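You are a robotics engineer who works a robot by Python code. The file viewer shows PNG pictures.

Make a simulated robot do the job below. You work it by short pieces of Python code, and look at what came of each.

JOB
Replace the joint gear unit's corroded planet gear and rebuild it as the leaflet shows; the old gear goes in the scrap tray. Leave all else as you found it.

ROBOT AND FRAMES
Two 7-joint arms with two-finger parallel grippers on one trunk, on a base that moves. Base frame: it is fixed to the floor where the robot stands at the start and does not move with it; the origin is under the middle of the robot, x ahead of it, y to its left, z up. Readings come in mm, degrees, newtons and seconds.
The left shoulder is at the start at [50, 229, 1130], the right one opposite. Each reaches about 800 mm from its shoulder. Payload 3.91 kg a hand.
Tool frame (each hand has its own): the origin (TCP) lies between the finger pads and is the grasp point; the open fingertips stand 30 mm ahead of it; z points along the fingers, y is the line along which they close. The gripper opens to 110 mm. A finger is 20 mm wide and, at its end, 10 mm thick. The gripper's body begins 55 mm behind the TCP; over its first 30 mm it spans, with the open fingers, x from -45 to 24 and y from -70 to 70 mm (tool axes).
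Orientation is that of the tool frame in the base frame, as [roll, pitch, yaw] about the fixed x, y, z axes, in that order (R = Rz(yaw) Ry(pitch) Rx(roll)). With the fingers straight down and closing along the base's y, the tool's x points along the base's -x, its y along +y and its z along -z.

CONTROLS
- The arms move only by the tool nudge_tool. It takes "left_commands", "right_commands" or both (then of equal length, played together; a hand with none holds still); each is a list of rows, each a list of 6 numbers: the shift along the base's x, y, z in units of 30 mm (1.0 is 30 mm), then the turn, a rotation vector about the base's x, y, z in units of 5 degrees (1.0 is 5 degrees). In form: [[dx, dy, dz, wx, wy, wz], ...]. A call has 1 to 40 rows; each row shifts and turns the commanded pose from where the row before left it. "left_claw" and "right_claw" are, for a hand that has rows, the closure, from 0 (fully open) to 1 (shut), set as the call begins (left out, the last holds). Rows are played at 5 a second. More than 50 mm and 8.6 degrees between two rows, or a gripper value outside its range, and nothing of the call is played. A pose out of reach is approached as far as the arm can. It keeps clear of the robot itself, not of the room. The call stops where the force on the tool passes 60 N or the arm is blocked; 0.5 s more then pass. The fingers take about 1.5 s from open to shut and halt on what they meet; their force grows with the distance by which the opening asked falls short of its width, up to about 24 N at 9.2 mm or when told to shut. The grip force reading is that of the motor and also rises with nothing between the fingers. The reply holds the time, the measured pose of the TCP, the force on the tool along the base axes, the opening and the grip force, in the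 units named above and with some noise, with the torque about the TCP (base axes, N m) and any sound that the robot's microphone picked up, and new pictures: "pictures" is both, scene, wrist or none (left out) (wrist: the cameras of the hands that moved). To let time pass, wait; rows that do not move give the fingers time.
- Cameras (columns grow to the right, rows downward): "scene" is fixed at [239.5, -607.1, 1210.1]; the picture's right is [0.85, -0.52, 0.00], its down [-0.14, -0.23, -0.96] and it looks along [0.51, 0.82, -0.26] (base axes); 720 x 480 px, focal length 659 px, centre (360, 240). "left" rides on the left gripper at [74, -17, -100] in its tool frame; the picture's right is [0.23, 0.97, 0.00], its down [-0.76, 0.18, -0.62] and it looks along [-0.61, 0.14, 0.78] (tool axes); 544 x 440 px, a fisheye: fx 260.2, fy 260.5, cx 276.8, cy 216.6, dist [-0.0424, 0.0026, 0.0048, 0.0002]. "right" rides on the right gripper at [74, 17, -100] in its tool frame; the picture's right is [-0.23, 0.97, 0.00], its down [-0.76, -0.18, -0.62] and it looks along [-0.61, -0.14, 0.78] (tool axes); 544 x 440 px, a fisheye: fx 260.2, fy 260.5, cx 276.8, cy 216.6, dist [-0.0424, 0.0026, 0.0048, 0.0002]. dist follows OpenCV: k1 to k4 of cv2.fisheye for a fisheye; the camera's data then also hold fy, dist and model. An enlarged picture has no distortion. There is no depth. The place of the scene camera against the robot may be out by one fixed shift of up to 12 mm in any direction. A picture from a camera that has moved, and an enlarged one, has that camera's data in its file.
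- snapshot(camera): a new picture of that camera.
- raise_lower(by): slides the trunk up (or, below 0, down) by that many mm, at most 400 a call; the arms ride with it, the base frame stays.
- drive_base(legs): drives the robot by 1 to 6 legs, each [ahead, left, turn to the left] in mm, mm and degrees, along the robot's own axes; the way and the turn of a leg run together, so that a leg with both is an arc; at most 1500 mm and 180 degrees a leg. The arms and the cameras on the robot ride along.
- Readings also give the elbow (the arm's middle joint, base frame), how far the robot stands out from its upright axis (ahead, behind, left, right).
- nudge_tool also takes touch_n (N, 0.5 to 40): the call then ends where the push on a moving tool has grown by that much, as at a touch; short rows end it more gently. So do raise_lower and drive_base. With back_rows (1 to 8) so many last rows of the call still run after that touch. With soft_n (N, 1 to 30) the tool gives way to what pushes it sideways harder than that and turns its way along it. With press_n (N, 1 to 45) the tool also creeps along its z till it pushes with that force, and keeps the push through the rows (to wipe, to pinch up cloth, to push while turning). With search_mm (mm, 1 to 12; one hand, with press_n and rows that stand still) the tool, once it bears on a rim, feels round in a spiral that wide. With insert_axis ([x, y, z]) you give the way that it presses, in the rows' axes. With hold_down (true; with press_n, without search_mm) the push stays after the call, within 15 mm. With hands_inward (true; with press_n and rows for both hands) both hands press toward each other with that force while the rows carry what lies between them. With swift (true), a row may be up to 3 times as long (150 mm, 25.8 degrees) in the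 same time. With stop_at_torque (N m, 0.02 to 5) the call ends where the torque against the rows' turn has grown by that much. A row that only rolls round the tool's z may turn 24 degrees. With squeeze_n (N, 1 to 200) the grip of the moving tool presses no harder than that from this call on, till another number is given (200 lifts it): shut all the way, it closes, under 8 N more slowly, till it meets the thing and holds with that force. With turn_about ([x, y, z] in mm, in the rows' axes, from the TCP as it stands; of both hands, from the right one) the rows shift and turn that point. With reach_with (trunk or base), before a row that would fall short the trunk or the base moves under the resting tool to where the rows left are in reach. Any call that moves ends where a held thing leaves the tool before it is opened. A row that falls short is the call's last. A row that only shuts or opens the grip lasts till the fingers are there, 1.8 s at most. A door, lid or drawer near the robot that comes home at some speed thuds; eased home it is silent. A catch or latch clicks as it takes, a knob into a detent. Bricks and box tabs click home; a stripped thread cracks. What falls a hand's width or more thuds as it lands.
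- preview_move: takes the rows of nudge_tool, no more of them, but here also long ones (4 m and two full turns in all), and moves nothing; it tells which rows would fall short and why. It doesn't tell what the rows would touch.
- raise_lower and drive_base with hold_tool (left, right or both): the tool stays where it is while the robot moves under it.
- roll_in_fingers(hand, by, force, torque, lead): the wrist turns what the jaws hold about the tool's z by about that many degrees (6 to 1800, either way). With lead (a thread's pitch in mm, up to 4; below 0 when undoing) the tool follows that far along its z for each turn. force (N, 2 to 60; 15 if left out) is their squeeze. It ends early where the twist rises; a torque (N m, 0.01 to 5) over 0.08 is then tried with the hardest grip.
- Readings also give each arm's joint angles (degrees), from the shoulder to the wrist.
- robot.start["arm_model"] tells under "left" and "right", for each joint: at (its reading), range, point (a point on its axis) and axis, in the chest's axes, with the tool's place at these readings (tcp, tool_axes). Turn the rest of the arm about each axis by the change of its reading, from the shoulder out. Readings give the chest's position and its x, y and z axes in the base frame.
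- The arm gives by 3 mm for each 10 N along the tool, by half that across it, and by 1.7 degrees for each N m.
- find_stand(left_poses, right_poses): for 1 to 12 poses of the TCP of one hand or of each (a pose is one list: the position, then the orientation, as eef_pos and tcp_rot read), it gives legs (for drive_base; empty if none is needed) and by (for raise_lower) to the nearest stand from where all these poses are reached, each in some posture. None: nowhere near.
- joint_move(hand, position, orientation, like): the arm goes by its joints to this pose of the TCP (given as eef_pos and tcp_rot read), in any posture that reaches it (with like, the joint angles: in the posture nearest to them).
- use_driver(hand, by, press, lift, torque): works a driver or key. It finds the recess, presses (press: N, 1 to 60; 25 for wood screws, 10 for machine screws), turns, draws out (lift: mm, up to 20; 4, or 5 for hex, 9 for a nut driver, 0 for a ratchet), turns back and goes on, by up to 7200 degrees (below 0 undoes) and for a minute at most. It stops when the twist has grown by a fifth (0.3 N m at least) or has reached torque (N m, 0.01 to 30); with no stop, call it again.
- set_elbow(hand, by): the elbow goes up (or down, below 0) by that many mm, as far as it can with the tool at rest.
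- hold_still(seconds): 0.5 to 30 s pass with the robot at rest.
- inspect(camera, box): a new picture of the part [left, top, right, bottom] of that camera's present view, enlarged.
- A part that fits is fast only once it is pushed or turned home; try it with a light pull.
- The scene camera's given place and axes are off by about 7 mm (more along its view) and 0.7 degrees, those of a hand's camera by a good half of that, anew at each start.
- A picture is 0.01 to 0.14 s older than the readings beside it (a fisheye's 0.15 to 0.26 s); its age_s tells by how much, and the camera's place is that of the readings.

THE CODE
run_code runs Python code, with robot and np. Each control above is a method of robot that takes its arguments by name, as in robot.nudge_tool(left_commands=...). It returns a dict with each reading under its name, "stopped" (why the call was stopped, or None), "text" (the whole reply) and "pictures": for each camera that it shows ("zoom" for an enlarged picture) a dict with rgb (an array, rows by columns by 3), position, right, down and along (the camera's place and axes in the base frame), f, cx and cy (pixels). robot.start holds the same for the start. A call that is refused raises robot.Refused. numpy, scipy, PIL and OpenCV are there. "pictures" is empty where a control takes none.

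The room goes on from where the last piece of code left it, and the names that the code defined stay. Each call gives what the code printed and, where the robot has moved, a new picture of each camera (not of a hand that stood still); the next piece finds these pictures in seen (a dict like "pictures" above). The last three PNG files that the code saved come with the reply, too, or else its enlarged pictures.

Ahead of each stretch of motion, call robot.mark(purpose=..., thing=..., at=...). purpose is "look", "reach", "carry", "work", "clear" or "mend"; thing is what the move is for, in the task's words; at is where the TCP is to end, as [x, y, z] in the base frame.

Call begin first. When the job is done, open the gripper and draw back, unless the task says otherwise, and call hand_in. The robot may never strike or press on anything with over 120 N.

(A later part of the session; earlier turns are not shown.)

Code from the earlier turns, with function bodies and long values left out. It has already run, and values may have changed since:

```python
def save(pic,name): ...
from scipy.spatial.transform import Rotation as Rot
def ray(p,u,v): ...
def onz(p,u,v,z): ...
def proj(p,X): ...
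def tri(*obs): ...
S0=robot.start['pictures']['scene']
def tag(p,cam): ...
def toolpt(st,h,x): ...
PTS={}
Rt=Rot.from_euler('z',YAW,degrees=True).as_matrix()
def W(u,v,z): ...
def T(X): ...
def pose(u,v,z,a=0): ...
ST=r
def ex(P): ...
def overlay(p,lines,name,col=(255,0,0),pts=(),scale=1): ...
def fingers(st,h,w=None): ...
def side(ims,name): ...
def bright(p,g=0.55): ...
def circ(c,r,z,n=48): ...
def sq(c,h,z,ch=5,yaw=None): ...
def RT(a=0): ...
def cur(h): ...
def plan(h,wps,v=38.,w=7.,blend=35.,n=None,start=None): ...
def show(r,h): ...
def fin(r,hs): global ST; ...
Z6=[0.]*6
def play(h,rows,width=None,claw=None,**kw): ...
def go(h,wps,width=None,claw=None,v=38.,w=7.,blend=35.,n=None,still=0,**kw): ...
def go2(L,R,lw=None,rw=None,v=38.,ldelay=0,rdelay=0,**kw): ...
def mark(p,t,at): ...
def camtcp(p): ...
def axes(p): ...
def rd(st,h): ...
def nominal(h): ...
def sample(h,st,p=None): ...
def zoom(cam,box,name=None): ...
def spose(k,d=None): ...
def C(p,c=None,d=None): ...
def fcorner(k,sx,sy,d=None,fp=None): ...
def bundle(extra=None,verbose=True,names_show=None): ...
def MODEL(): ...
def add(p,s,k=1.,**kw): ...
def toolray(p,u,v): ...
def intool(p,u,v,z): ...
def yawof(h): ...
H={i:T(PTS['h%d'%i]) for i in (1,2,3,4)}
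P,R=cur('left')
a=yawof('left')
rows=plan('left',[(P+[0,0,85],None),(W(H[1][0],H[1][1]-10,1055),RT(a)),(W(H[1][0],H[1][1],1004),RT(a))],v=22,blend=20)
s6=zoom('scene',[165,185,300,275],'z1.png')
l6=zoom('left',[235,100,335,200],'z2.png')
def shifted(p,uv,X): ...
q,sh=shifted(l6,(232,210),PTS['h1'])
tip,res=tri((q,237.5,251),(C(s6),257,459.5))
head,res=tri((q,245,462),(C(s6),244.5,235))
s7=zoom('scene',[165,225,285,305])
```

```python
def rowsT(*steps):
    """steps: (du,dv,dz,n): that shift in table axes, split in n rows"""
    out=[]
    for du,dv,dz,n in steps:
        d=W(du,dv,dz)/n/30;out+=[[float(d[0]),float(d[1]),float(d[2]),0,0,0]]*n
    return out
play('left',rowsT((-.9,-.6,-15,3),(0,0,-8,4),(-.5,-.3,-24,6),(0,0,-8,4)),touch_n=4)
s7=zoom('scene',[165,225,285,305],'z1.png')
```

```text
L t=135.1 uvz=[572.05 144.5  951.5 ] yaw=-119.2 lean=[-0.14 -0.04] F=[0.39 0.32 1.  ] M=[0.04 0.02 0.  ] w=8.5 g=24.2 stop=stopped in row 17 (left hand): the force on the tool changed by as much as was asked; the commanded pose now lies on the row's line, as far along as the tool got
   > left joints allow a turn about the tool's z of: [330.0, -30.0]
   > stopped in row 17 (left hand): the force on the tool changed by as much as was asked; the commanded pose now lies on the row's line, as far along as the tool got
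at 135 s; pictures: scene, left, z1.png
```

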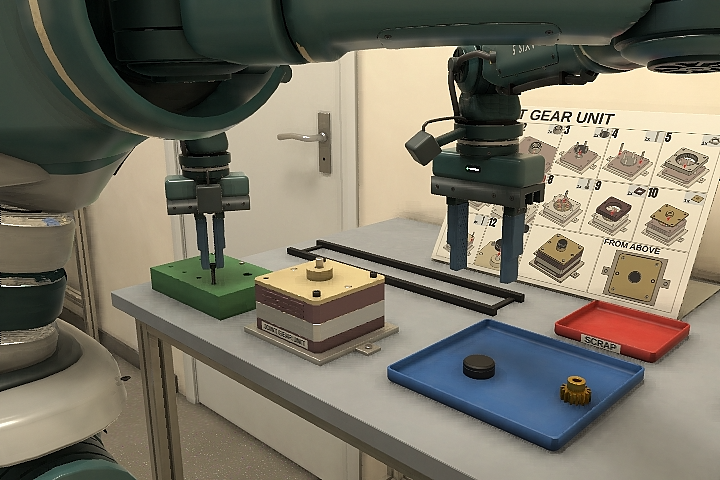

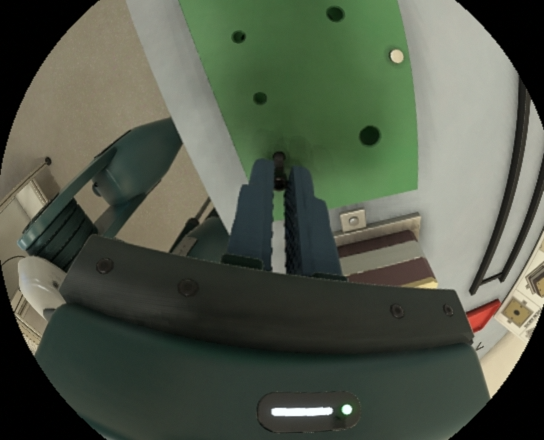

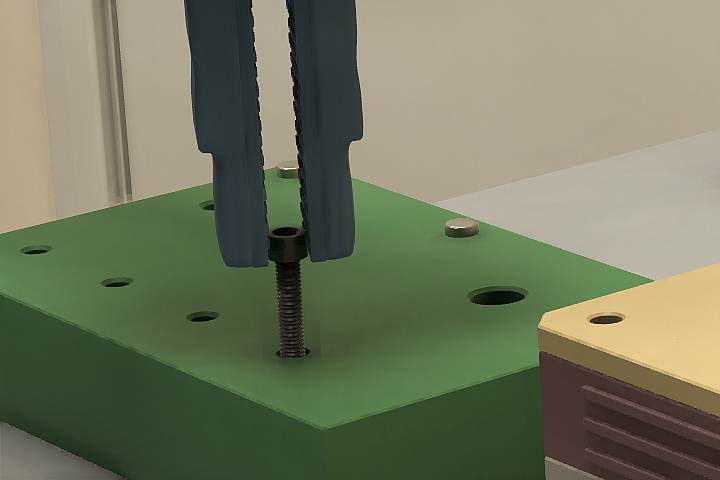

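```python
def yawof(h):
    xa=Rt.T@cur(h)[1].as_matrix()[:,0];a=np.degrees(np.arctan2(-xa[1],-xa[0]))
    j=ST[h+'_joint angles'][6];est=(j+90) if h=='left' else -(j+100)
    return a+360*np.round((est-a)/360)
def plan(h,wps,v=38.,w=8.,blend=35.,n=None,start=None,keep_tilt=False):
    """wps: (u,v,z[,yaw]) in table axes; the tool is set upright along the way"""
    p0,R0=start or cur(h);a0=yawof(h)
    t0=np.degrees((R0*RT(a0).inv()).as_rotvec())
    K=[np.concatenate([T(p0),t0[:2],[a0]])]
    for i,x in enumerate(wps):
        a=x[3] if len(x)>3 and x[3] is not None else K[-1][5]
        t=x[4] if len(x)>4 else (t0[:2] if keep_tilt or (i==0 and len(wps)>1) else np.zeros(2))
        K.append(np.concatenate([x[:3],t,[a]]))
    K=np.array(K,float);D=[K[0]]
    for i in range(1,len(K)-1):
        a,b=K[i-1]-K[i],K[i+1]-K[i];la,lb=np.linalg.norm(a[:3])+1e-6,np.linalg.norm(b[:3])+1e-6
        r=min(blend,la*.5,lb*.5);A=K[i]+a*r/la;B=K[i]+b*r/lb
        for t in np.linspace(0,1,12): D.append((1-t)**2*A+2*t*(1-t)*K[i]+t*t*B)
    D.append(K[-1]);D=np.array(D)
    ds=np.maximum(np.linalg.norm(np.diff(D[:,:3],axis=0),axis=1)/v,np.linalg.norm(np.diff(D[:,3:],axis=0),axis=1)/w)+1e-9
    s=np.concatenate([[0],np.cumsum(ds)])
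    if n is None: n=int(np.ceil(s[-1]))+(2 if s[-1]>1 else 1 if s[-1]>.3 else 0)
    n=max(n,1)
    vel=np.minimum(1,np.minimum((np.arange(n)+.7)/2,(n-np.arange(n)-.3)/2));ss=np.concatenate([[0],np.cumsum(vel)])/vel.sum()*s[-1]
    Q=np.stack([np.interp(ss,s,D[:,k]) for k in range(6)],1);rows=[]
    RR=[Rot.from_rotvec(np.radians([q[3],q[4],0]))*RT(q[5]) for q in Q]
    for i in range(n):
        rows.append([float(x) for x in np.concatenate([Rt@(Q[i+1,:3]-Q[i,:3])/30,np.degrees((RR[i+1]*RR[i].inv()).as_rotvec())/5])])
    return rows
def here(h): return T(ST[h+'_eef_pos'])
def both(a,b,lw=None,rw=None,still=2,**kw):
    n=max(len(a),len(b))+still;a=a+[Z6]*(n-len(a));b=b+[Z6]*(n-len(b));k={}
    if lw is not None:k['left_claw']=1-lw/110.
    if rw is not None:k['right_claw']=1-rw/110.
    t=robot.preview_move(left_commands=a,right_commands=b)['text']
    assert t.startswith('every row'),t
    return fin(robot.nudge_tool(left_commands=a,right_commands=b,**k,**kw),['left','right'])
def go(h,wps,width=None,still=2,v=38.,w=8.,blend=35.,keep_tilt=False,**kw):
    rows=plan(h,wps,v,w,blend,keep_tilt=keep_tilt)+[Z6]*still
    t=robot.preview_move(**{h+'_commands':rows})['text']
    assert t.startswith('every row'),t
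    return play(h,rows,width,**kw)
SC={n:T(PTS[n]) for n in ('sNL','sNR','sFL','sFR')}
PARK={1:here('left')}
p=here('left');a=yawof('left');print(a)
mark('clear','screw',W(p[0],p[1],1000))
play('left',[Z6],width=22)
S=SC['sFR'];mark('reach','screw',W(S[0],S[1],966.7))
both([Z6]*0+plan('left',[(p[0],p[1],1015,a-15),(S[0],S[1],1015,60),(S[0],S[1],982,45)],blend=20),plan('right',[(670,-350,1020,0)],v=20))
print(ST['left_joint angles'])
s6=zoom('scene',[315,225,435,305],'z1.png');l6=zoom('left',[230,125,330,225],'z2.png')
```

```text
240.79999999999998
L t=135.6 uvz=[572.05 144.5  951.4 ] yaw=-119.2 lean=[-0.14 -0.04] F=[-0.34  0.29 -0.3 ] M=[-0.01 -0.01  0.02] w=22.5 g=0.0 stop=None
   > left_mean force: [-0.06, 0.26, 0.26]
   > right_mean force: [0.2, 0.08, -0.29]
   > left joints allow a turn about the tool's z of: [330.0, -30.0]
L t=141.6 uvz=[667.61 -82.36 980.4 ] yaw=44.9 lean=[-0.07  0.07] F=[-0.05 -0.61 -0.1 ] M=[ 0.   -0.04  0.03] w=22.5 g=0.0 stop=None
R t=141.6 uvz=[ 670.66 -347.88 1019.4 ] yaw=-0.1 lean=[ 0.2 -0.1] F=[ 0.07 -0.53  0.5 ] M=[-0.02 -0.03 -0.02] w=54.1 g=0.0 stop=None
   > left_mean force: [-0.13, 0.04, 0.1]
   > right_mean force: [0.09, -0.02, -0.05]
   > left joints allow a turn about the tool's z of: [120.0, -230.0]
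   > right joints allow a turn about the tool's z of: [310.0, -30.0]
[81.7, 2.3, -93.9, 88.7, -98.2, 85.6, -48.6]
at 142 s; pictures: scene, right, left, z1.png, z2.png
```

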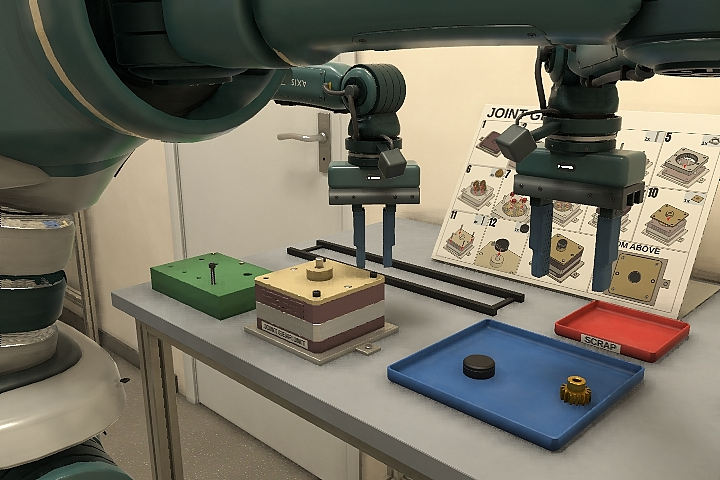

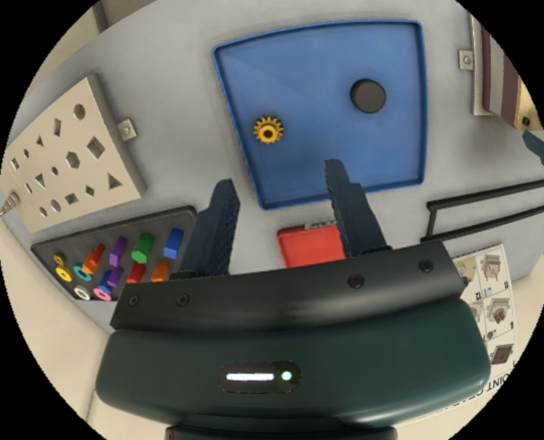

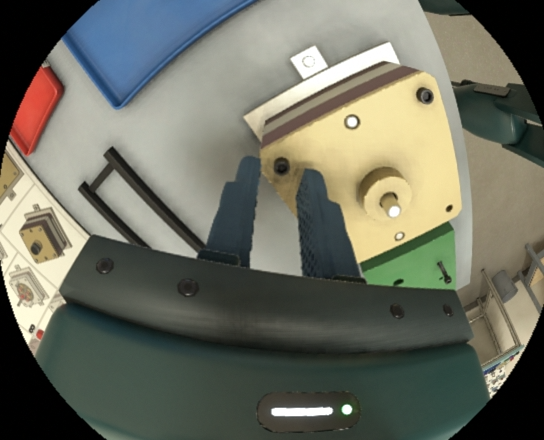

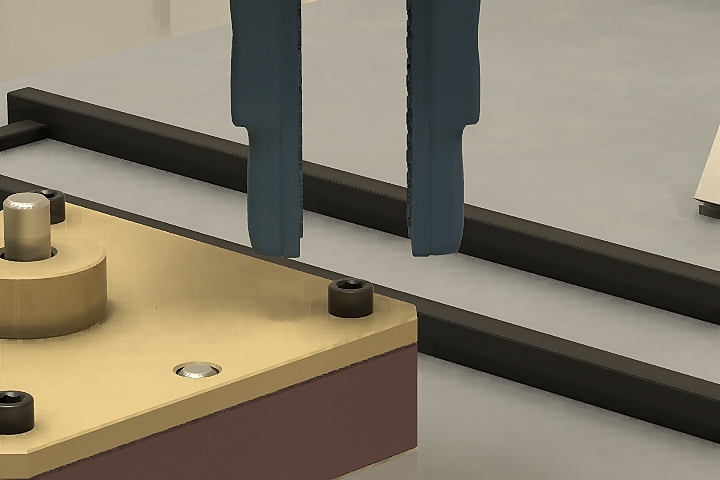

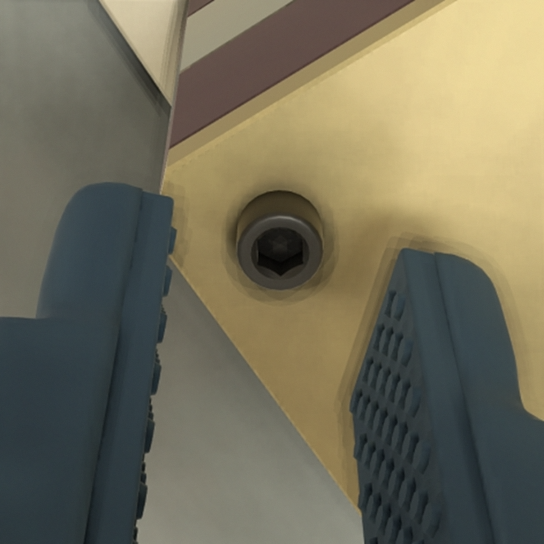

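```python
def offs(p,uv,z):
    """table-axes offset from the TCP to the point seen at uv on the level z"""
    X=onz(C(p),*uv,z);return T(X-spose(p['smp'])[0])
e=offs(l6,(280,252),941.5);print(e)
rGear2=zoom('right',[245,107,291,153]);zoom('right',[0,180,40,230],'z3.png')
def down_to_screw(e):
    dz=e[2]+24.5+.5
    play('left',rowsT((e[0],e[1],dz*.6,2),(0,0,dz*.4,3)),width=18,touch_n=3)
def undo():
    for i in range(3):
        r=fin(robot.roll_in_fingers(hand='left',by=-1800,force=24,lead=-1.0,**({'torque':.3} if i==0 else {})),['left'])
        if r['stopped']: break
down_to_screw(e)
s6=zoom('scene',[315,225,435,305],'z1.png');l6=zoom('left',[230,130,330,230],'z2.png')
```

```text
[ -1.94  -0.49 -38.66]
L t=143.0 uvz=[667.39 -81.58 966.8 ] yaw=44.9 lean=[-0.07  0.07] F=[-0.73 -0.44 -0.6 ] M=[-0.02  0.04 -0.02] w=18.6 g=0.1 stop=None
   > left joints allow a turn about the tool's z of: [120.0, -230.0]
at 143 s; pictures: scene, left, z3.png, z1.png, z2.png
```

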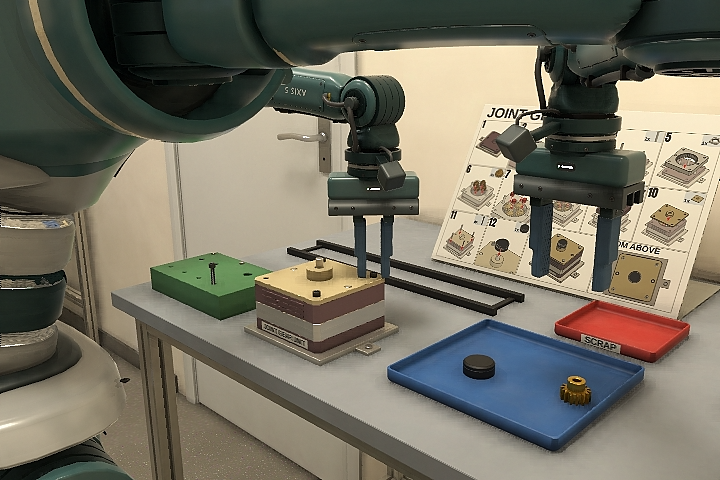

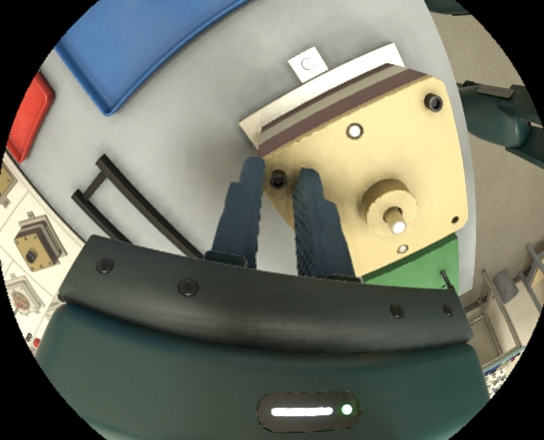

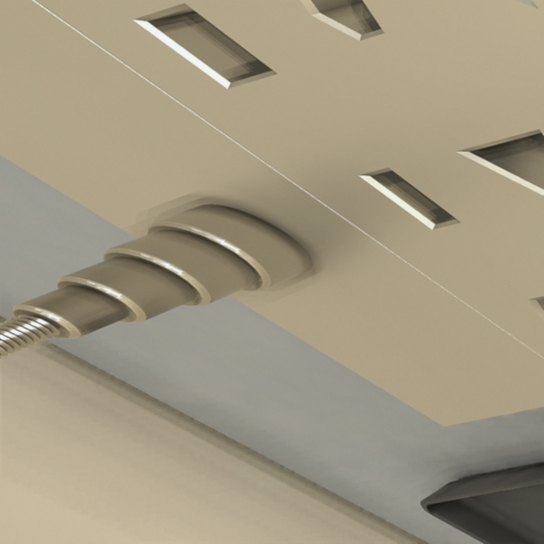

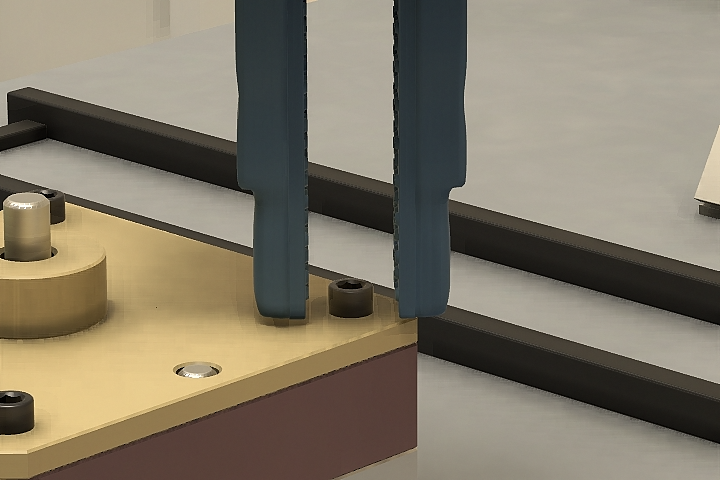

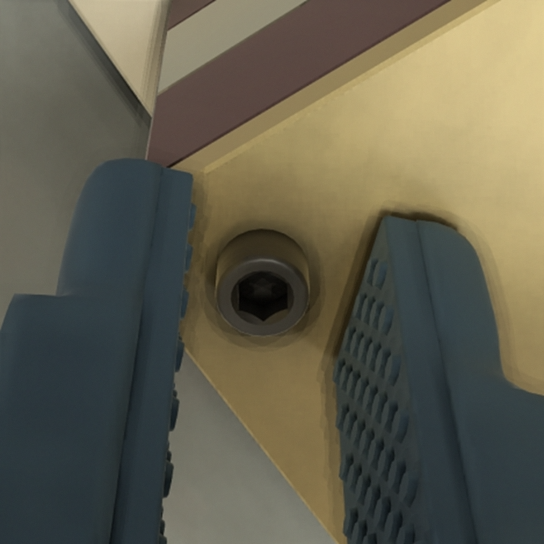

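```python
print(intool(l6,263,297,24.5))
mark('work','screw',cur('left')[0]+[0,0,10])
undo()
print(ST['left_joint angles'])
s6=zoom('scene',[315,215,435,295],'z1.png');l6=zoom('left',[230,130,330,230],'z2.png')
```

```text
[ 0.37 -0.68 24.5 ]
L t=211.9 uvz=[666.49 -81.87 969.7 ] yaw=-105.3 lean=[0.37 0.21] F=[0.36 0.22 0.2 ] M=[-0.02 -0.    0.03] w=16.6 g=0.1 stop=None
   > left_mean force: [0.14, 0.03, -0.04]
   > right_mean force: [-0.1, -0.03, 0.11]
   > fingers rolled: -1110.0
   > strokes: 7
L t=238.3 uvz=[667.97 -82.55 974.3 ] yaw=-105.2 lean=[0.08 0.29] F=[0.82 0.   0.1 ] M=[-0.01  0.01  0.  ] w=8.7 g=23.5 stop=it has come off its thread and is still held
   > fingers rolled: -360.0
   > strokes: 3
   > stopped: it has come off its thread and is still held
[74.2, 2.2, -86.9, 88.6, -106.0, 92.3, 160.1]
at 238 s; pictures: scene, left, z1.png, z2.png
```

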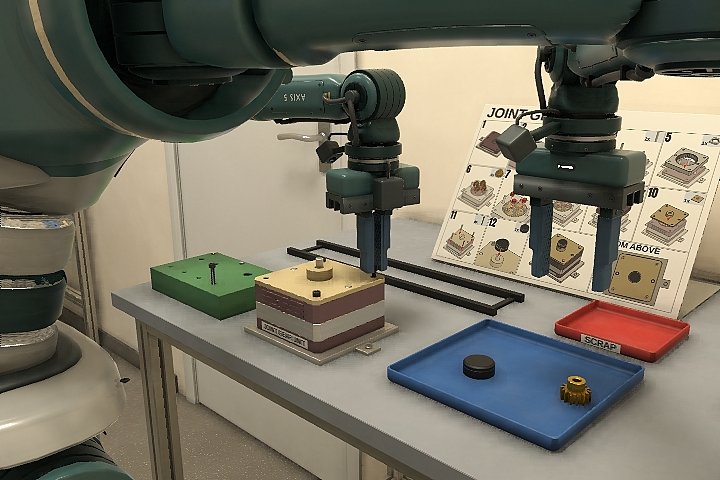

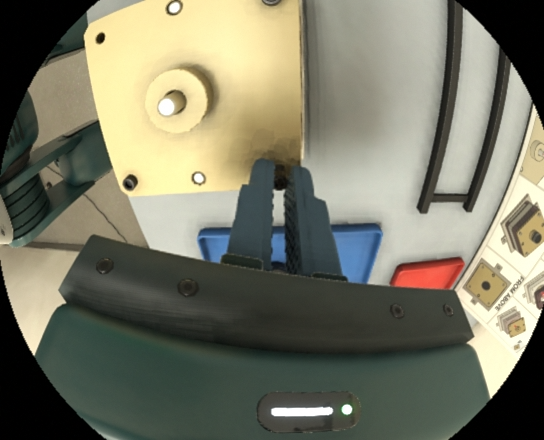

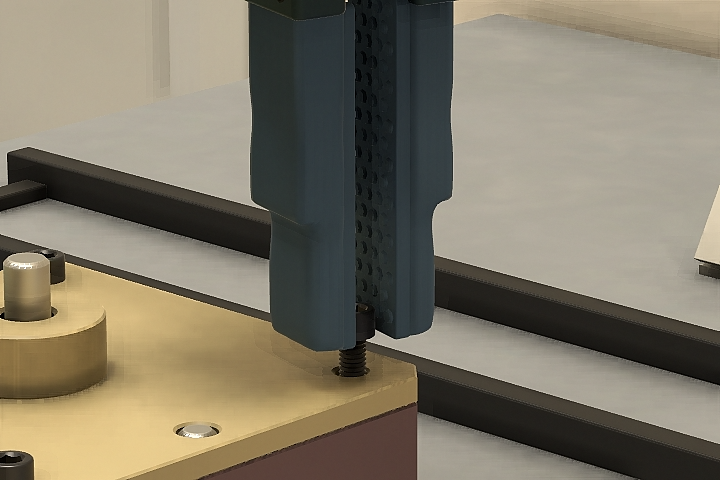

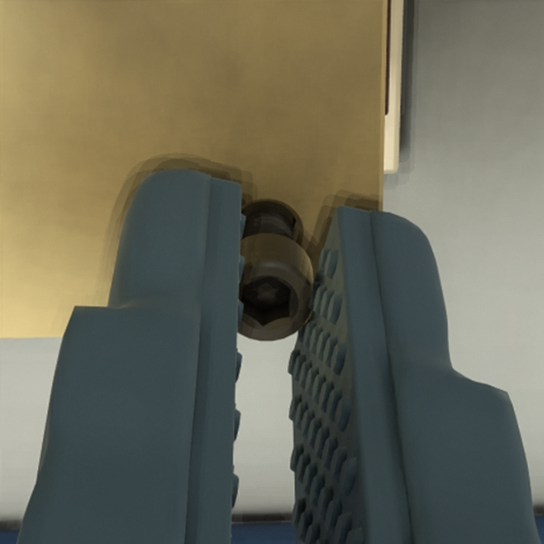

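```python
def to_block(i,yaw=238):
    p=here('left');h=H[i]
    mark('carry','screw',W(h[0],h[1],951.5))
    go('left',[(p[0],p[1],1062),(h[0],h[1],1056,yaw),(h[0],h[1],994,yaw)],v=28,blend=22)
    c=proj(C(S0),PTS['h%d'%i]+[0,0,35])[0]
    return zoom('scene',[c[0]-60,c[1]-40,c[0]+60,c[1]+40],'z1.png'),zoom('left',[245,105,315,175],'z2.png')
s6,l6=to_block(2)
```

```text
L t=242.2 uvz=[574.16 186.44 993.1 ] yaw=-122.1 lean=[-0.11 -0.17] F=[-0.19 -0.78 -0.7 ] M=[0.05 0.01 0.01] w=8.7 g=24.2 stop=None
   > left_mean force: [0.13, -0.16, -0.43]
   > right_mean force: [0.13, 0.17, 0.04]
   > left joints allow a turn about the tool's z of: [310.0, -40.0]
at 242 s; pictures: scene, left, z1.png, z2.png
```

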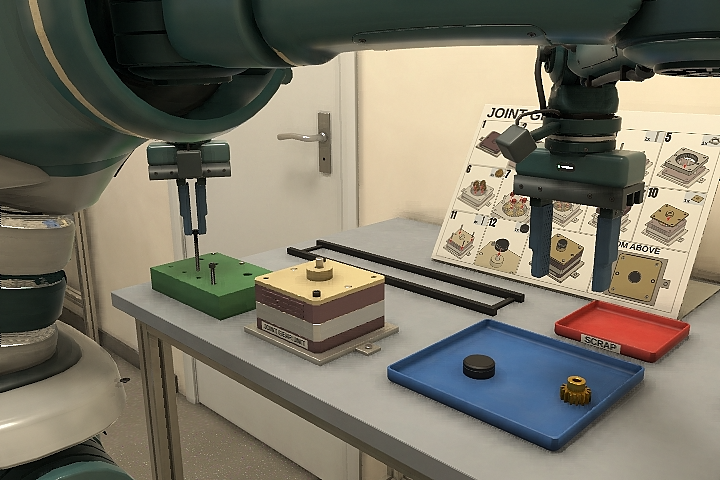

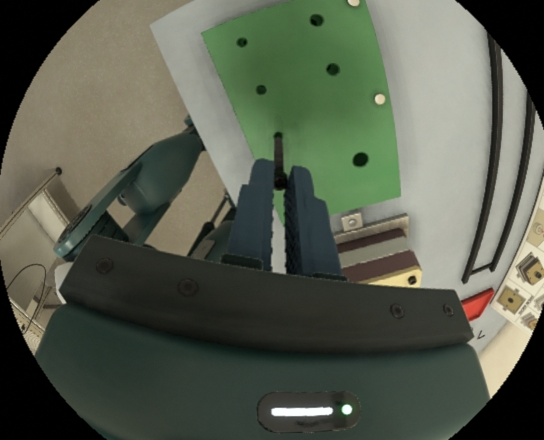

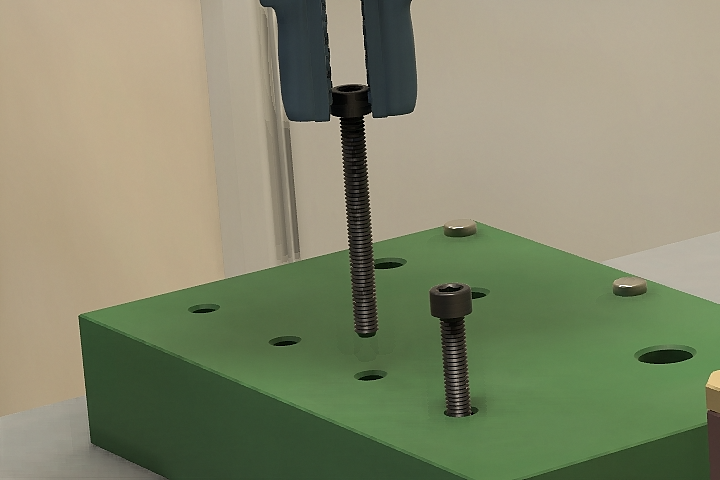

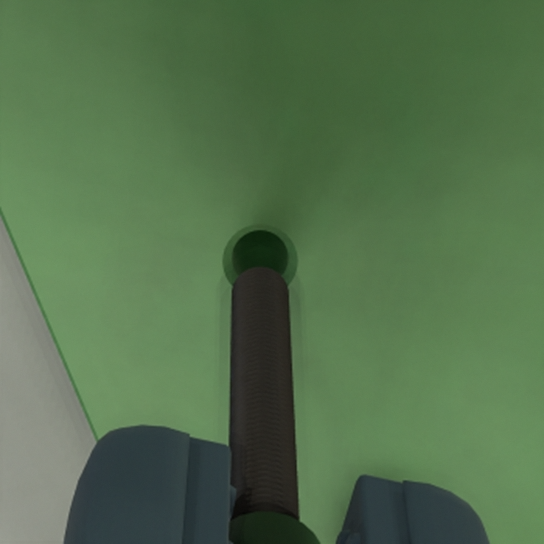

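```python
def tip_off(X,huv,tuv,suv):
    q,sh=shifted(l6,huv,X);tip,res=tri((q,*tuv),(C(s6),*suv));e=T(X-tip);print('shift',T(sh),'move',e,res);return e
def into_block(e,i):
    play('left',rowsT((e[0],e[1],e[2]+3,2),(0,0,-6,3),(0,0,-24,5),(0,0,-8,4)),touch_n=4)
    PARK[i]=here('left');assert PARK[i][2]<955
def next_screw(n,yaw=45):
    p=here('left');a=yawof('left')
    mark('clear','screw',W(p[0],p[1],1000));play('left',[Z6],width=22)
    S=SC[n];mark('reach','screw',W(S[0],S[1],966.7))
    go('left',[(p[0],p[1],1012,a-15),(S[0],S[1],1012,yaw+15),(S[0],S[1],981,yaw)],blend=20)
    c=proj(C(S0),PTS[n]+[0,0,10])[0]
    return zoom('scene',[c[0]-60,c[1]-40,c[0]+60,c[1]+40],'z1.png'),zoom('left',[230,125,330,225],'z2.png')
e=tip_off(PTS['h2'],(260,260),(260,292),(366.5,335))
assert np.abs(e[:2]).max()<3
into_block(e,2)
s6,l6=next_screw('sNR')
```

```text
shift [ 0.84  0.08 -0.13] move [ -0.14  -0.52 -10.4 ] [0.03, 0.03]
L t=245.7 uvz=[573.43 185.59 951.9 ] yaw=-122.1 lean=[-0.05 -0.08] F=[ 0.1  -0.02  0.8 ] M=[ 0.03  0.04 -0.02] w=8.7 g=23.9 stop=stopped in row 14 (left hand): the force on the tool changed by as much as was asked; the commanded pose now lies on the row's line, as far along as the tool got
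   > left joints allow a turn about the tool's z of: [310.0, -40.0]
   > stopped in row 14 (left hand): the force on the tool changed by as much as was asked; the commanded pose now lies on the row's line, as far along as the tool got
L t=246.3 uvz=[573.43 185.59 951.9 ] yaw=-122.1 lean=[-0.05 -0.08] F=[0.22 0.05 0.4 ] M=[ 0.03  0.   -0.01] w=22.7 g=0.1 stop=None
   > left_mean force: [0.18, 0.14, 0.11]
   > right_mean force: [-0.09, 0.11, -0.06]
   > left joints allow a turn about the tool's z of: [310.0, -40.0]
L t=252.2 uvz=[571.49 -83.43 980.9 ] yaw=45.1 lean=[-0.  0.] F=[-0.05 -0.19  0.9 ] M=[ 0.01 -0.   -0.03] w=22.7 g=0.1 stop=None
   > left_mean force: [0.43, 0.09, -0.2]
   > right_mean force: [-0.56, 0.13, 0.32]
   > left joints allow a turn about the tool's z of: [140.0, -210.0]
at 252 s; pictures: scene, left, z1.png, z2.png
```

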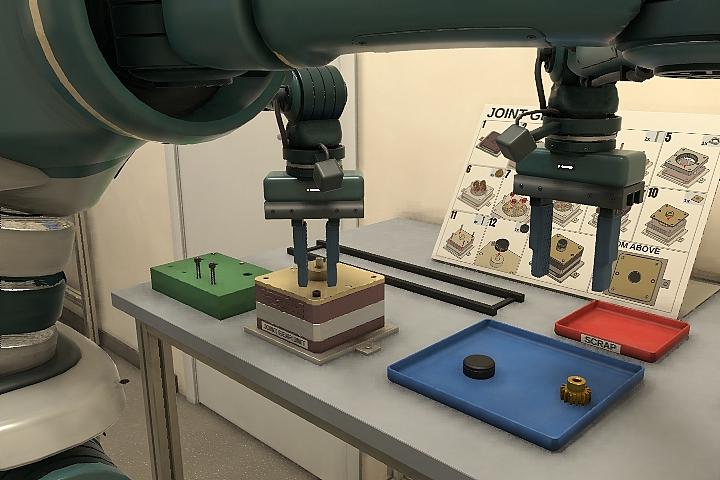

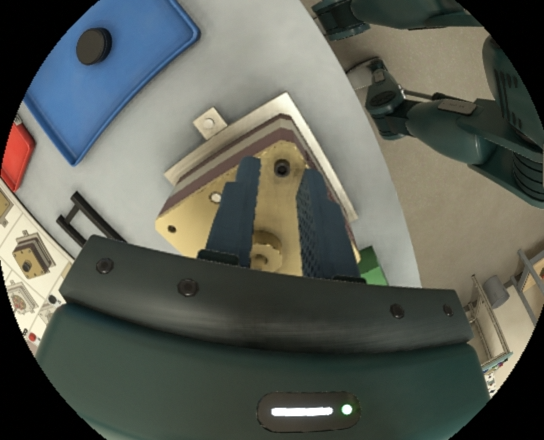

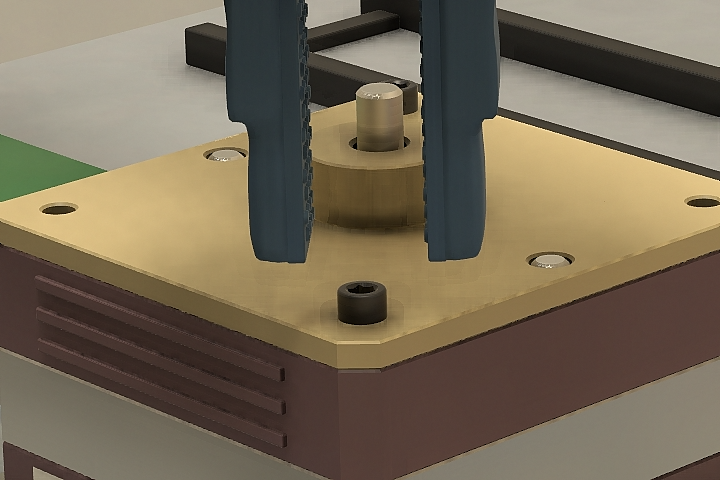

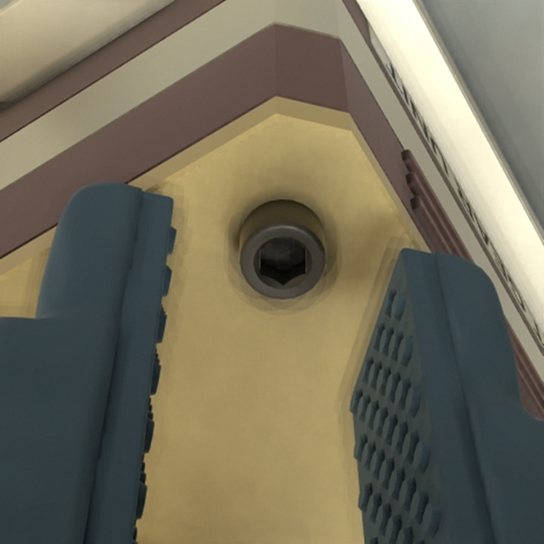

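```python
e=offs(l6,(283,261),941.5);print(e)
down_to_screw(e)
s6=zoom('scene',[256,245,376,325],'z1.png');l6=zoom('left',[230,130,330,230],'z2.png')
```

```text
[ -1.51   0.7  -38.88]
L t=253.5 uvz=[569.28 -80.72 966.5 ] yaw=45.1 lean=[0.07 0.07] F=[-0.49  0.53  1.  ] M=[ 0.02 -0.01  0.  ] w=18.2 g=0.0 stop=None
   > left joints allow a turn about the tool's z of: [140.0, -210.0]
at 254 s; pictures: scene, left, z1.png, z2.png
```

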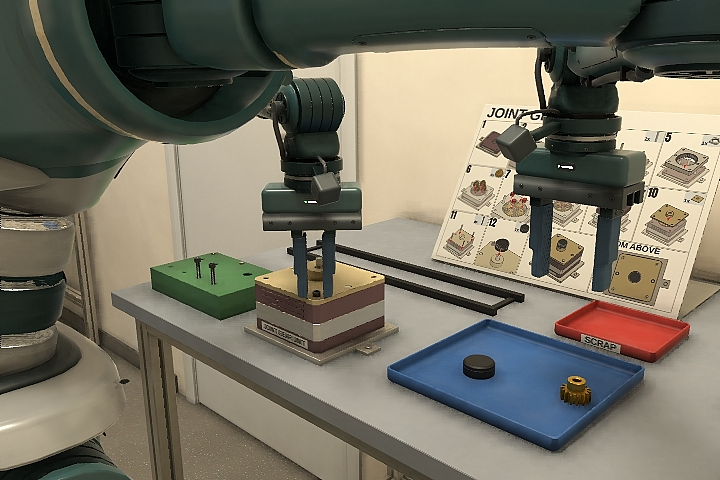

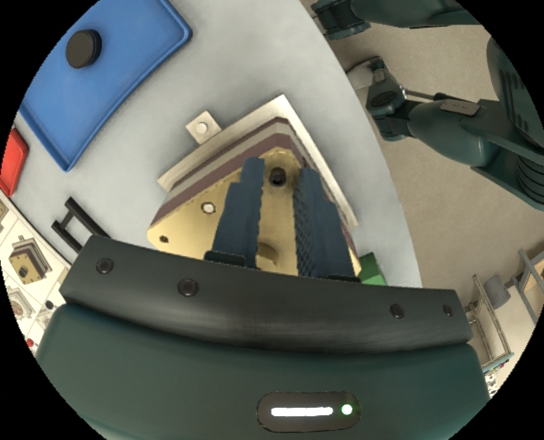

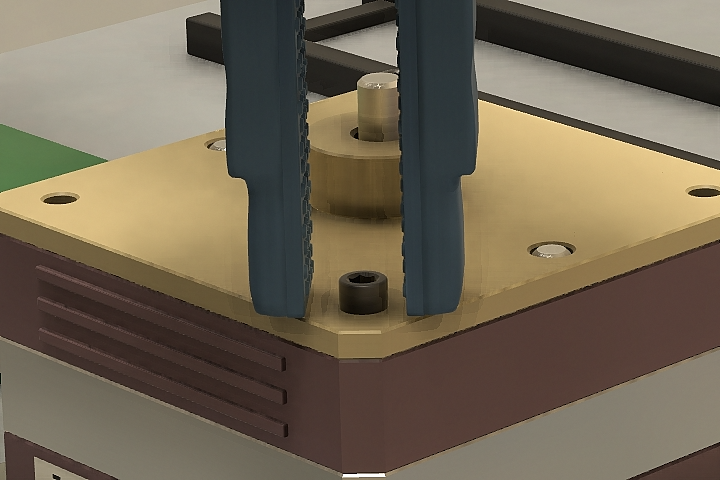

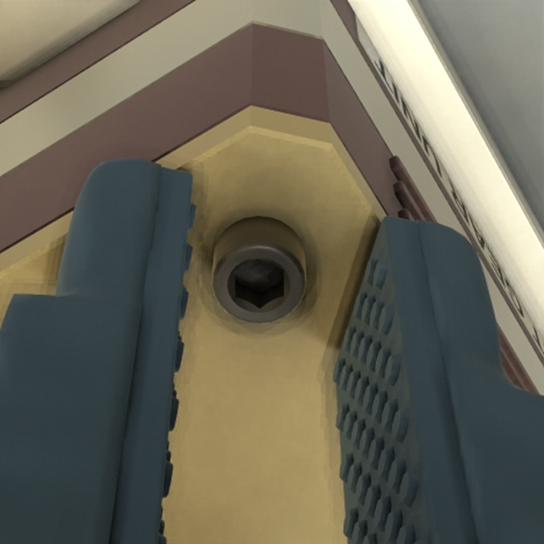

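```python
e=intool(l6,259,284,24.5);print(e)
d=T(cur('left')[1].apply([e[0],e[1],0]))
mark('work','screw',cur('left')[0]+[0,0,10])
play('left',rowsT((d[0]*.8,d[1]*.8,0,1)))
undo()
assert 'come off' in ST['stopped']
s6,l6=to_block(3)
```

```text
[ 1.77 -1.43 24.5 ]
L t=254.0 uvz=[567.49 -84.19 965.7 ] yaw=45.2 lean=[ 0. -0.] F=[-0.48 -0.29 -0.2 ] M=[-0.03  0.01 -0.02] w=18.2 g=0.1 stop=None
   > left joints allow a turn about the tool's z of: [140.0, -210.0]
L t=321.4 uvz=[569.07 -83.24 969.  ] yaw=-124.6 lean=[ 0.41 -0.28] F=[ 1.12 -0.07  1.  ] M=[-0.   -0.02 -0.02] w=16.4 g=0.0 stop=None
   > left_mean force: [0.24, 0.13, -0.08]
   > right_mean force: [0.38, 0.03, -0.06]
   > fingers rolled: -1090.0
   > strokes: 7
L t=359.8 uvz=[569.82 -83.94 974.9 ] yaw=-124.6 lean=[0.34 0.49] F=[ 0.49 -0.53  0.3 ] M=[-0.   -0.05  0.  ] w=9.1 g=24.5 stop=it has come off its thread and is still held
   > fingers rolled: -540.0
   > strokes: 4
   > stopped: it has come off its thread and is still held
L t=363.9 uvz=[574.42 227.6  992.2 ] yaw=-122.1 lean=[-0.19 -0.12] F=[ 0.53 -0.34 -0.7 ] M=[0.04 0.   0.02] w=9.1 g=24.0 stop=None
   > left_mean force: [0.23, -0.12, -0.71]
   > right_mean force: [0.13, -0.19, 0.48]
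   > left joints allow a turn about the tool's z of: [300.0, -40.0]
at 364 s; pictures: scene, left, z1.png, z2.png
```

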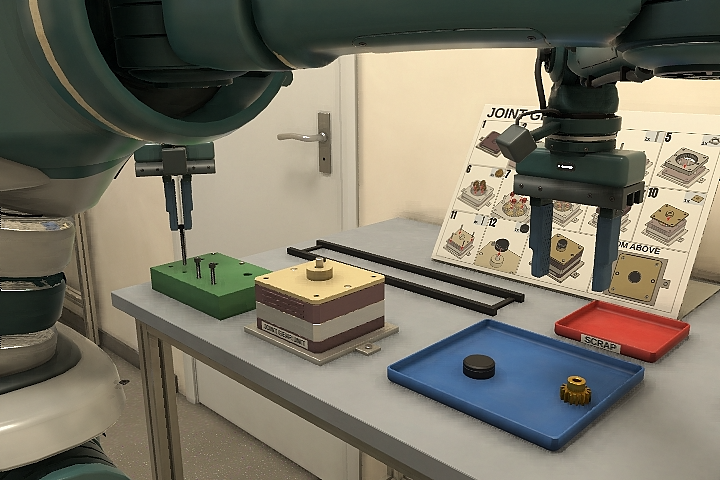

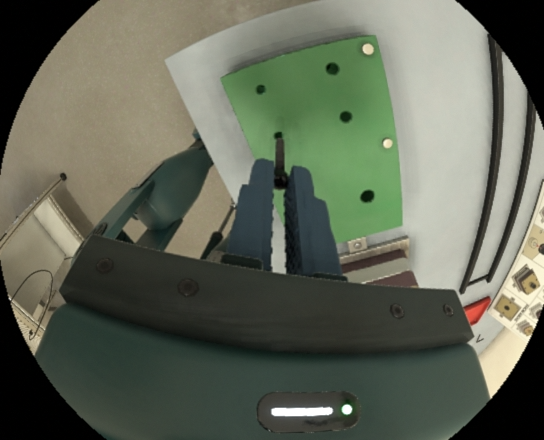

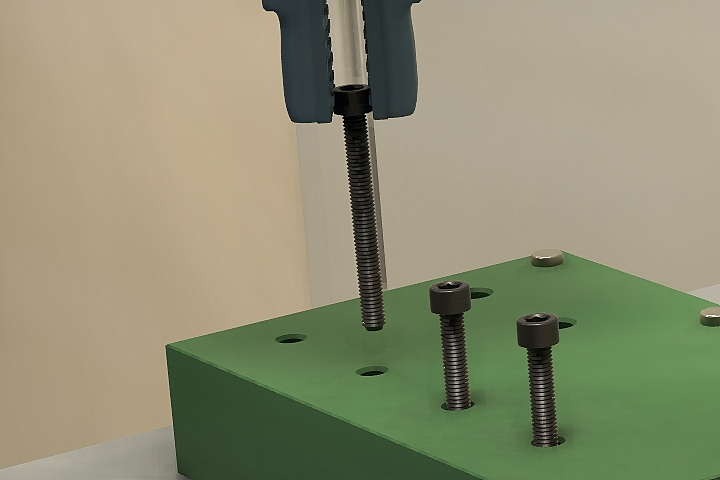

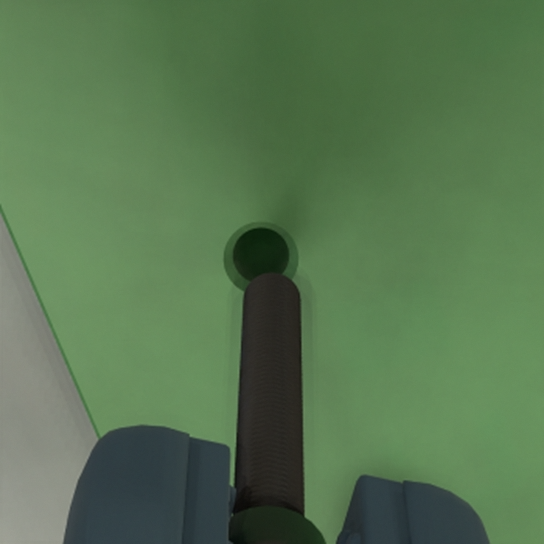

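```python
e=tip_off(PTS['h3'],(261,257),(272,298),(373.5,328.5))
assert np.abs(e[:2]).max()<3
into_block(e,3)
s6,l6=next_screw('sFL')
```

```text
shift [-0.21 -0.86  0.33] move [ -1.19   0.5  -11.34] [0.15, 0.15]
L t=367.4 uvz=[571.44 227.21 950.3 ] yaw=-122.0 lean=[-0.19 -0.12] F=[-0.48 -0.29  0.5 ] M=[0.03 0.   0.04] w=9.1 g=24.0 stop=stopped in row 14 (left hand): the force on the tool changed by as much as was asked; the commanded pose now lies on the row's line, as far along as the tool got
   > left joints allow a turn about the tool's z of: [300.0, -40.0]
   > stopped in row 14 (left hand): the force on the tool changed by as much as was asked; the commanded pose now lies on the row's line, as far along as the tool got
L t=367.9 uvz=[571.46 227.3  950.3 ] yaw=-121.5 lean=[-0.19 -0.12] F=[ 0.19 -0.05  0.7 ] M=[0.01 0.03 0.01] w=21.6 g=0.1 stop=None
   > left_mean force: [0.18, -0.07, 0.19]
   > right_mean force: [0.28, -0.24, 0.15]
   > left joints allow a turn about the tool's z of: [300.0, -40.0]
L t=373.9 uvz=[669.22  15.87 979.7 ] yaw=44.9 lean=[-0.28  0.28] F=[-0.29  0.07 -0.7 ] M=[-0.   -0.01 -0.01] w=21.6 g=0.1 stop=None
   > left_mean force: [-0.36, 0.42, 0.05]
   > right_mean force: [0.0, -0.1, 0.45]
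   > left joints allow a turn about the tool's z of: [120.0, -230.0]
at 374 s; pictures: scene, left, z1.png, z2.png
```

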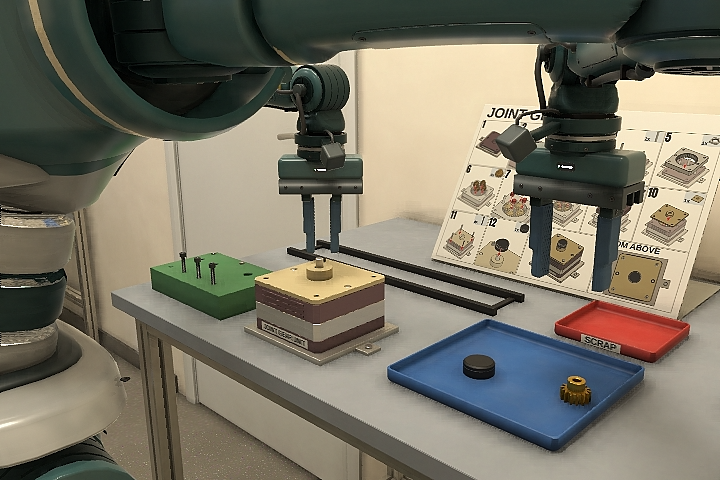

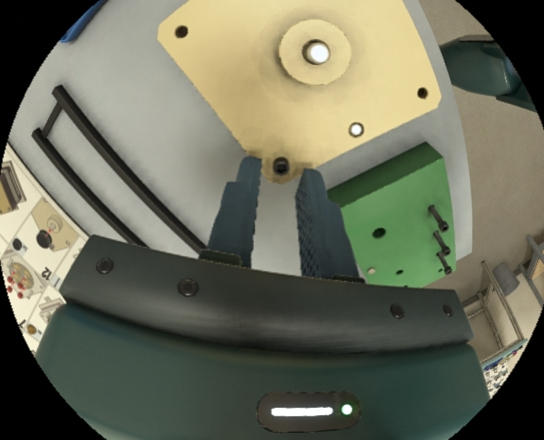

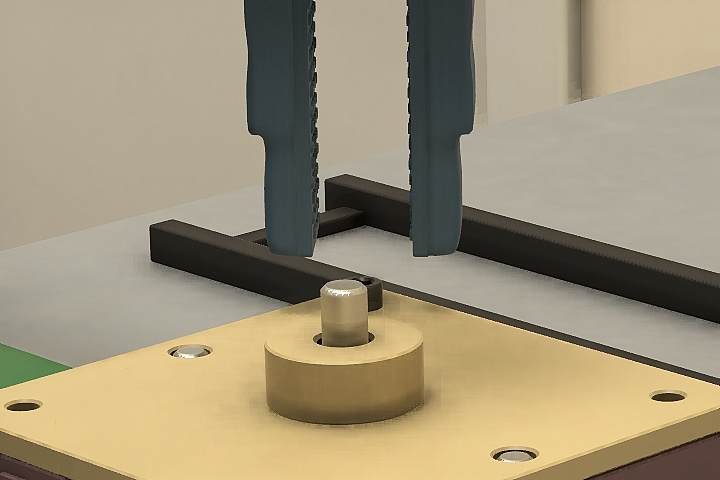

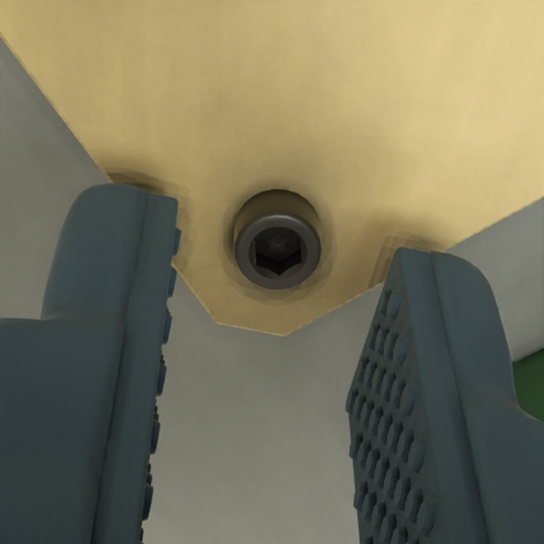

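```python
e=offs(l6,(278,251),941.5);print(e)
lCov=zoom('left',[150,5,450,190])
down_to_screw(e)
s6=zoom('scene',[262,225,382,305],'z1.png');l6=zoom('left',[230,130,330,230],'z2.png')
```

```text
[ -2.15  -0.89 -37.89]
L t=375.3 uvz=[666.92  14.08 966.8 ] yaw=44.6 lean=[-0.21  0.36] F=[-0.02 -0.92  0.3 ] M=[-0.01  0.02 -0.04] w=18.5 g=0.1 stop=None
   > left joints allow a turn about the tool's z of: [120.0, -230.0]
at 375 s; pictures: scene, left, z1.png, z2.png
```

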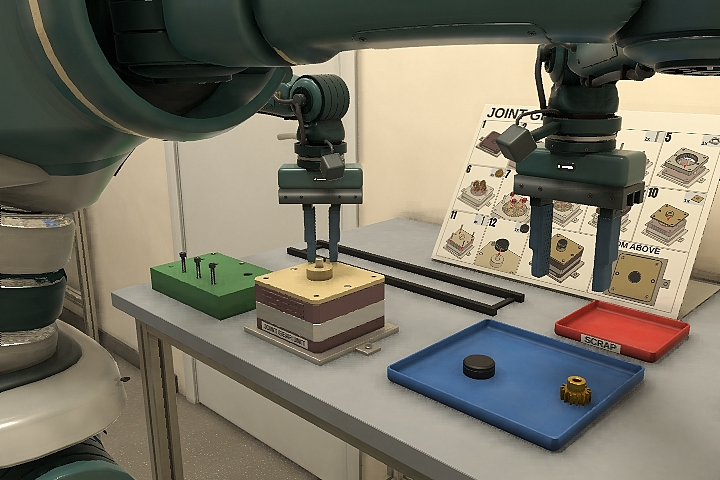

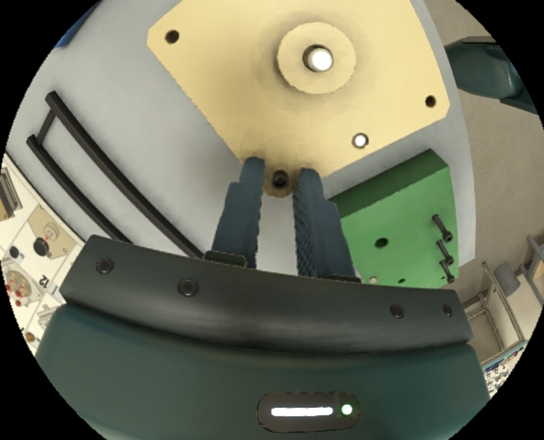

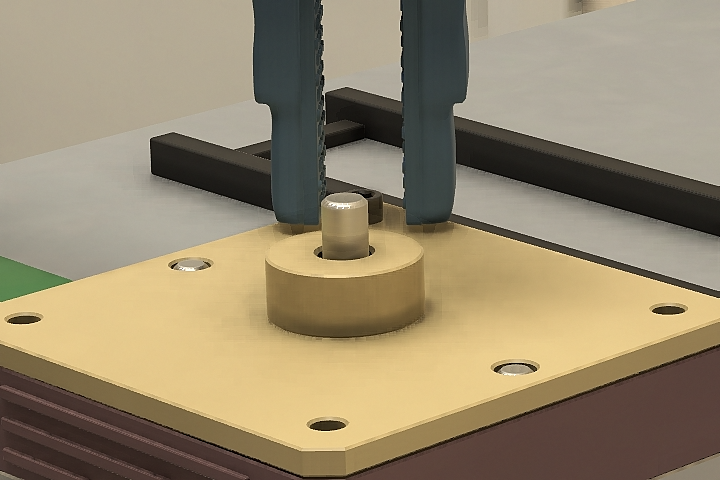

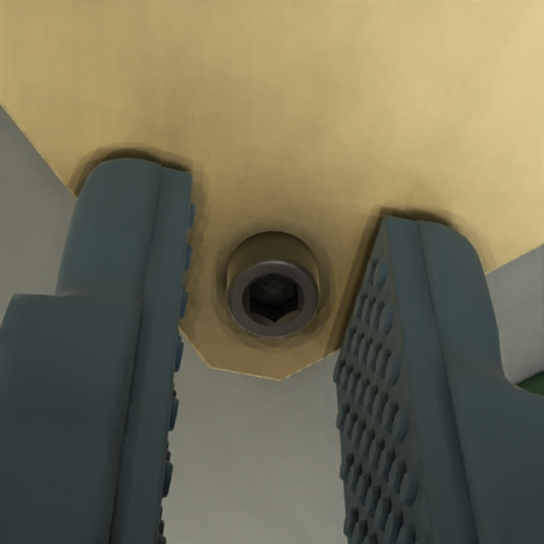

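```python
mark('work','screw',cur('left')[0]+[0,0,10])
undo()
assert 'come off' in ST['stopped']
s6,l6=to_block(4)
```

```text
L t=443.8 uvz=[666.58  15.19 969.7 ] yaw=-104.5 lean=[-0.29 -0.34] F=[-0.    0.41  0.6 ] M=[0.02 0.   0.01] w=16.3 g=0.0 stop=None
   > left_mean force: [-0.05, 0.12, 0.19]
   > right_mean force: [0.17, 0.01, -0.25]
   > fingers rolled: -1110.0
   > strokes: 7
L t=470.5 uvz=[667.52  16.09 976.6 ] yaw=-104.3 lean=[-0.27 -0.65] F=[-0.51 -0.8  -0.4 ] M=[-0.    0.02  0.  ] w=8.6 g=24.7 stop=it has come off its thread and is still held
   > fingers rolled: -360.0
   > strokes: 3
   > stopped: it has come off its thread and is still held
L t=474.5 uvz=[573.04 266.28 992.6 ] yaw=-121.5 lean=[ 0.09 -0.05] F=[0.17 0.68 0.3 ] M=[0.   0.02 0.  ] w=7.8 g=24.3 stop=None
   > left_mean force: [0.22, -0.16, -0.31]
   > right_mean force: [0.22, -0.33, 0.17]
   > left joints allow a turn about the tool's z of: [290.0, -50.0]
at 475 s; pictures: scene, left, z1.png, z2.png
```

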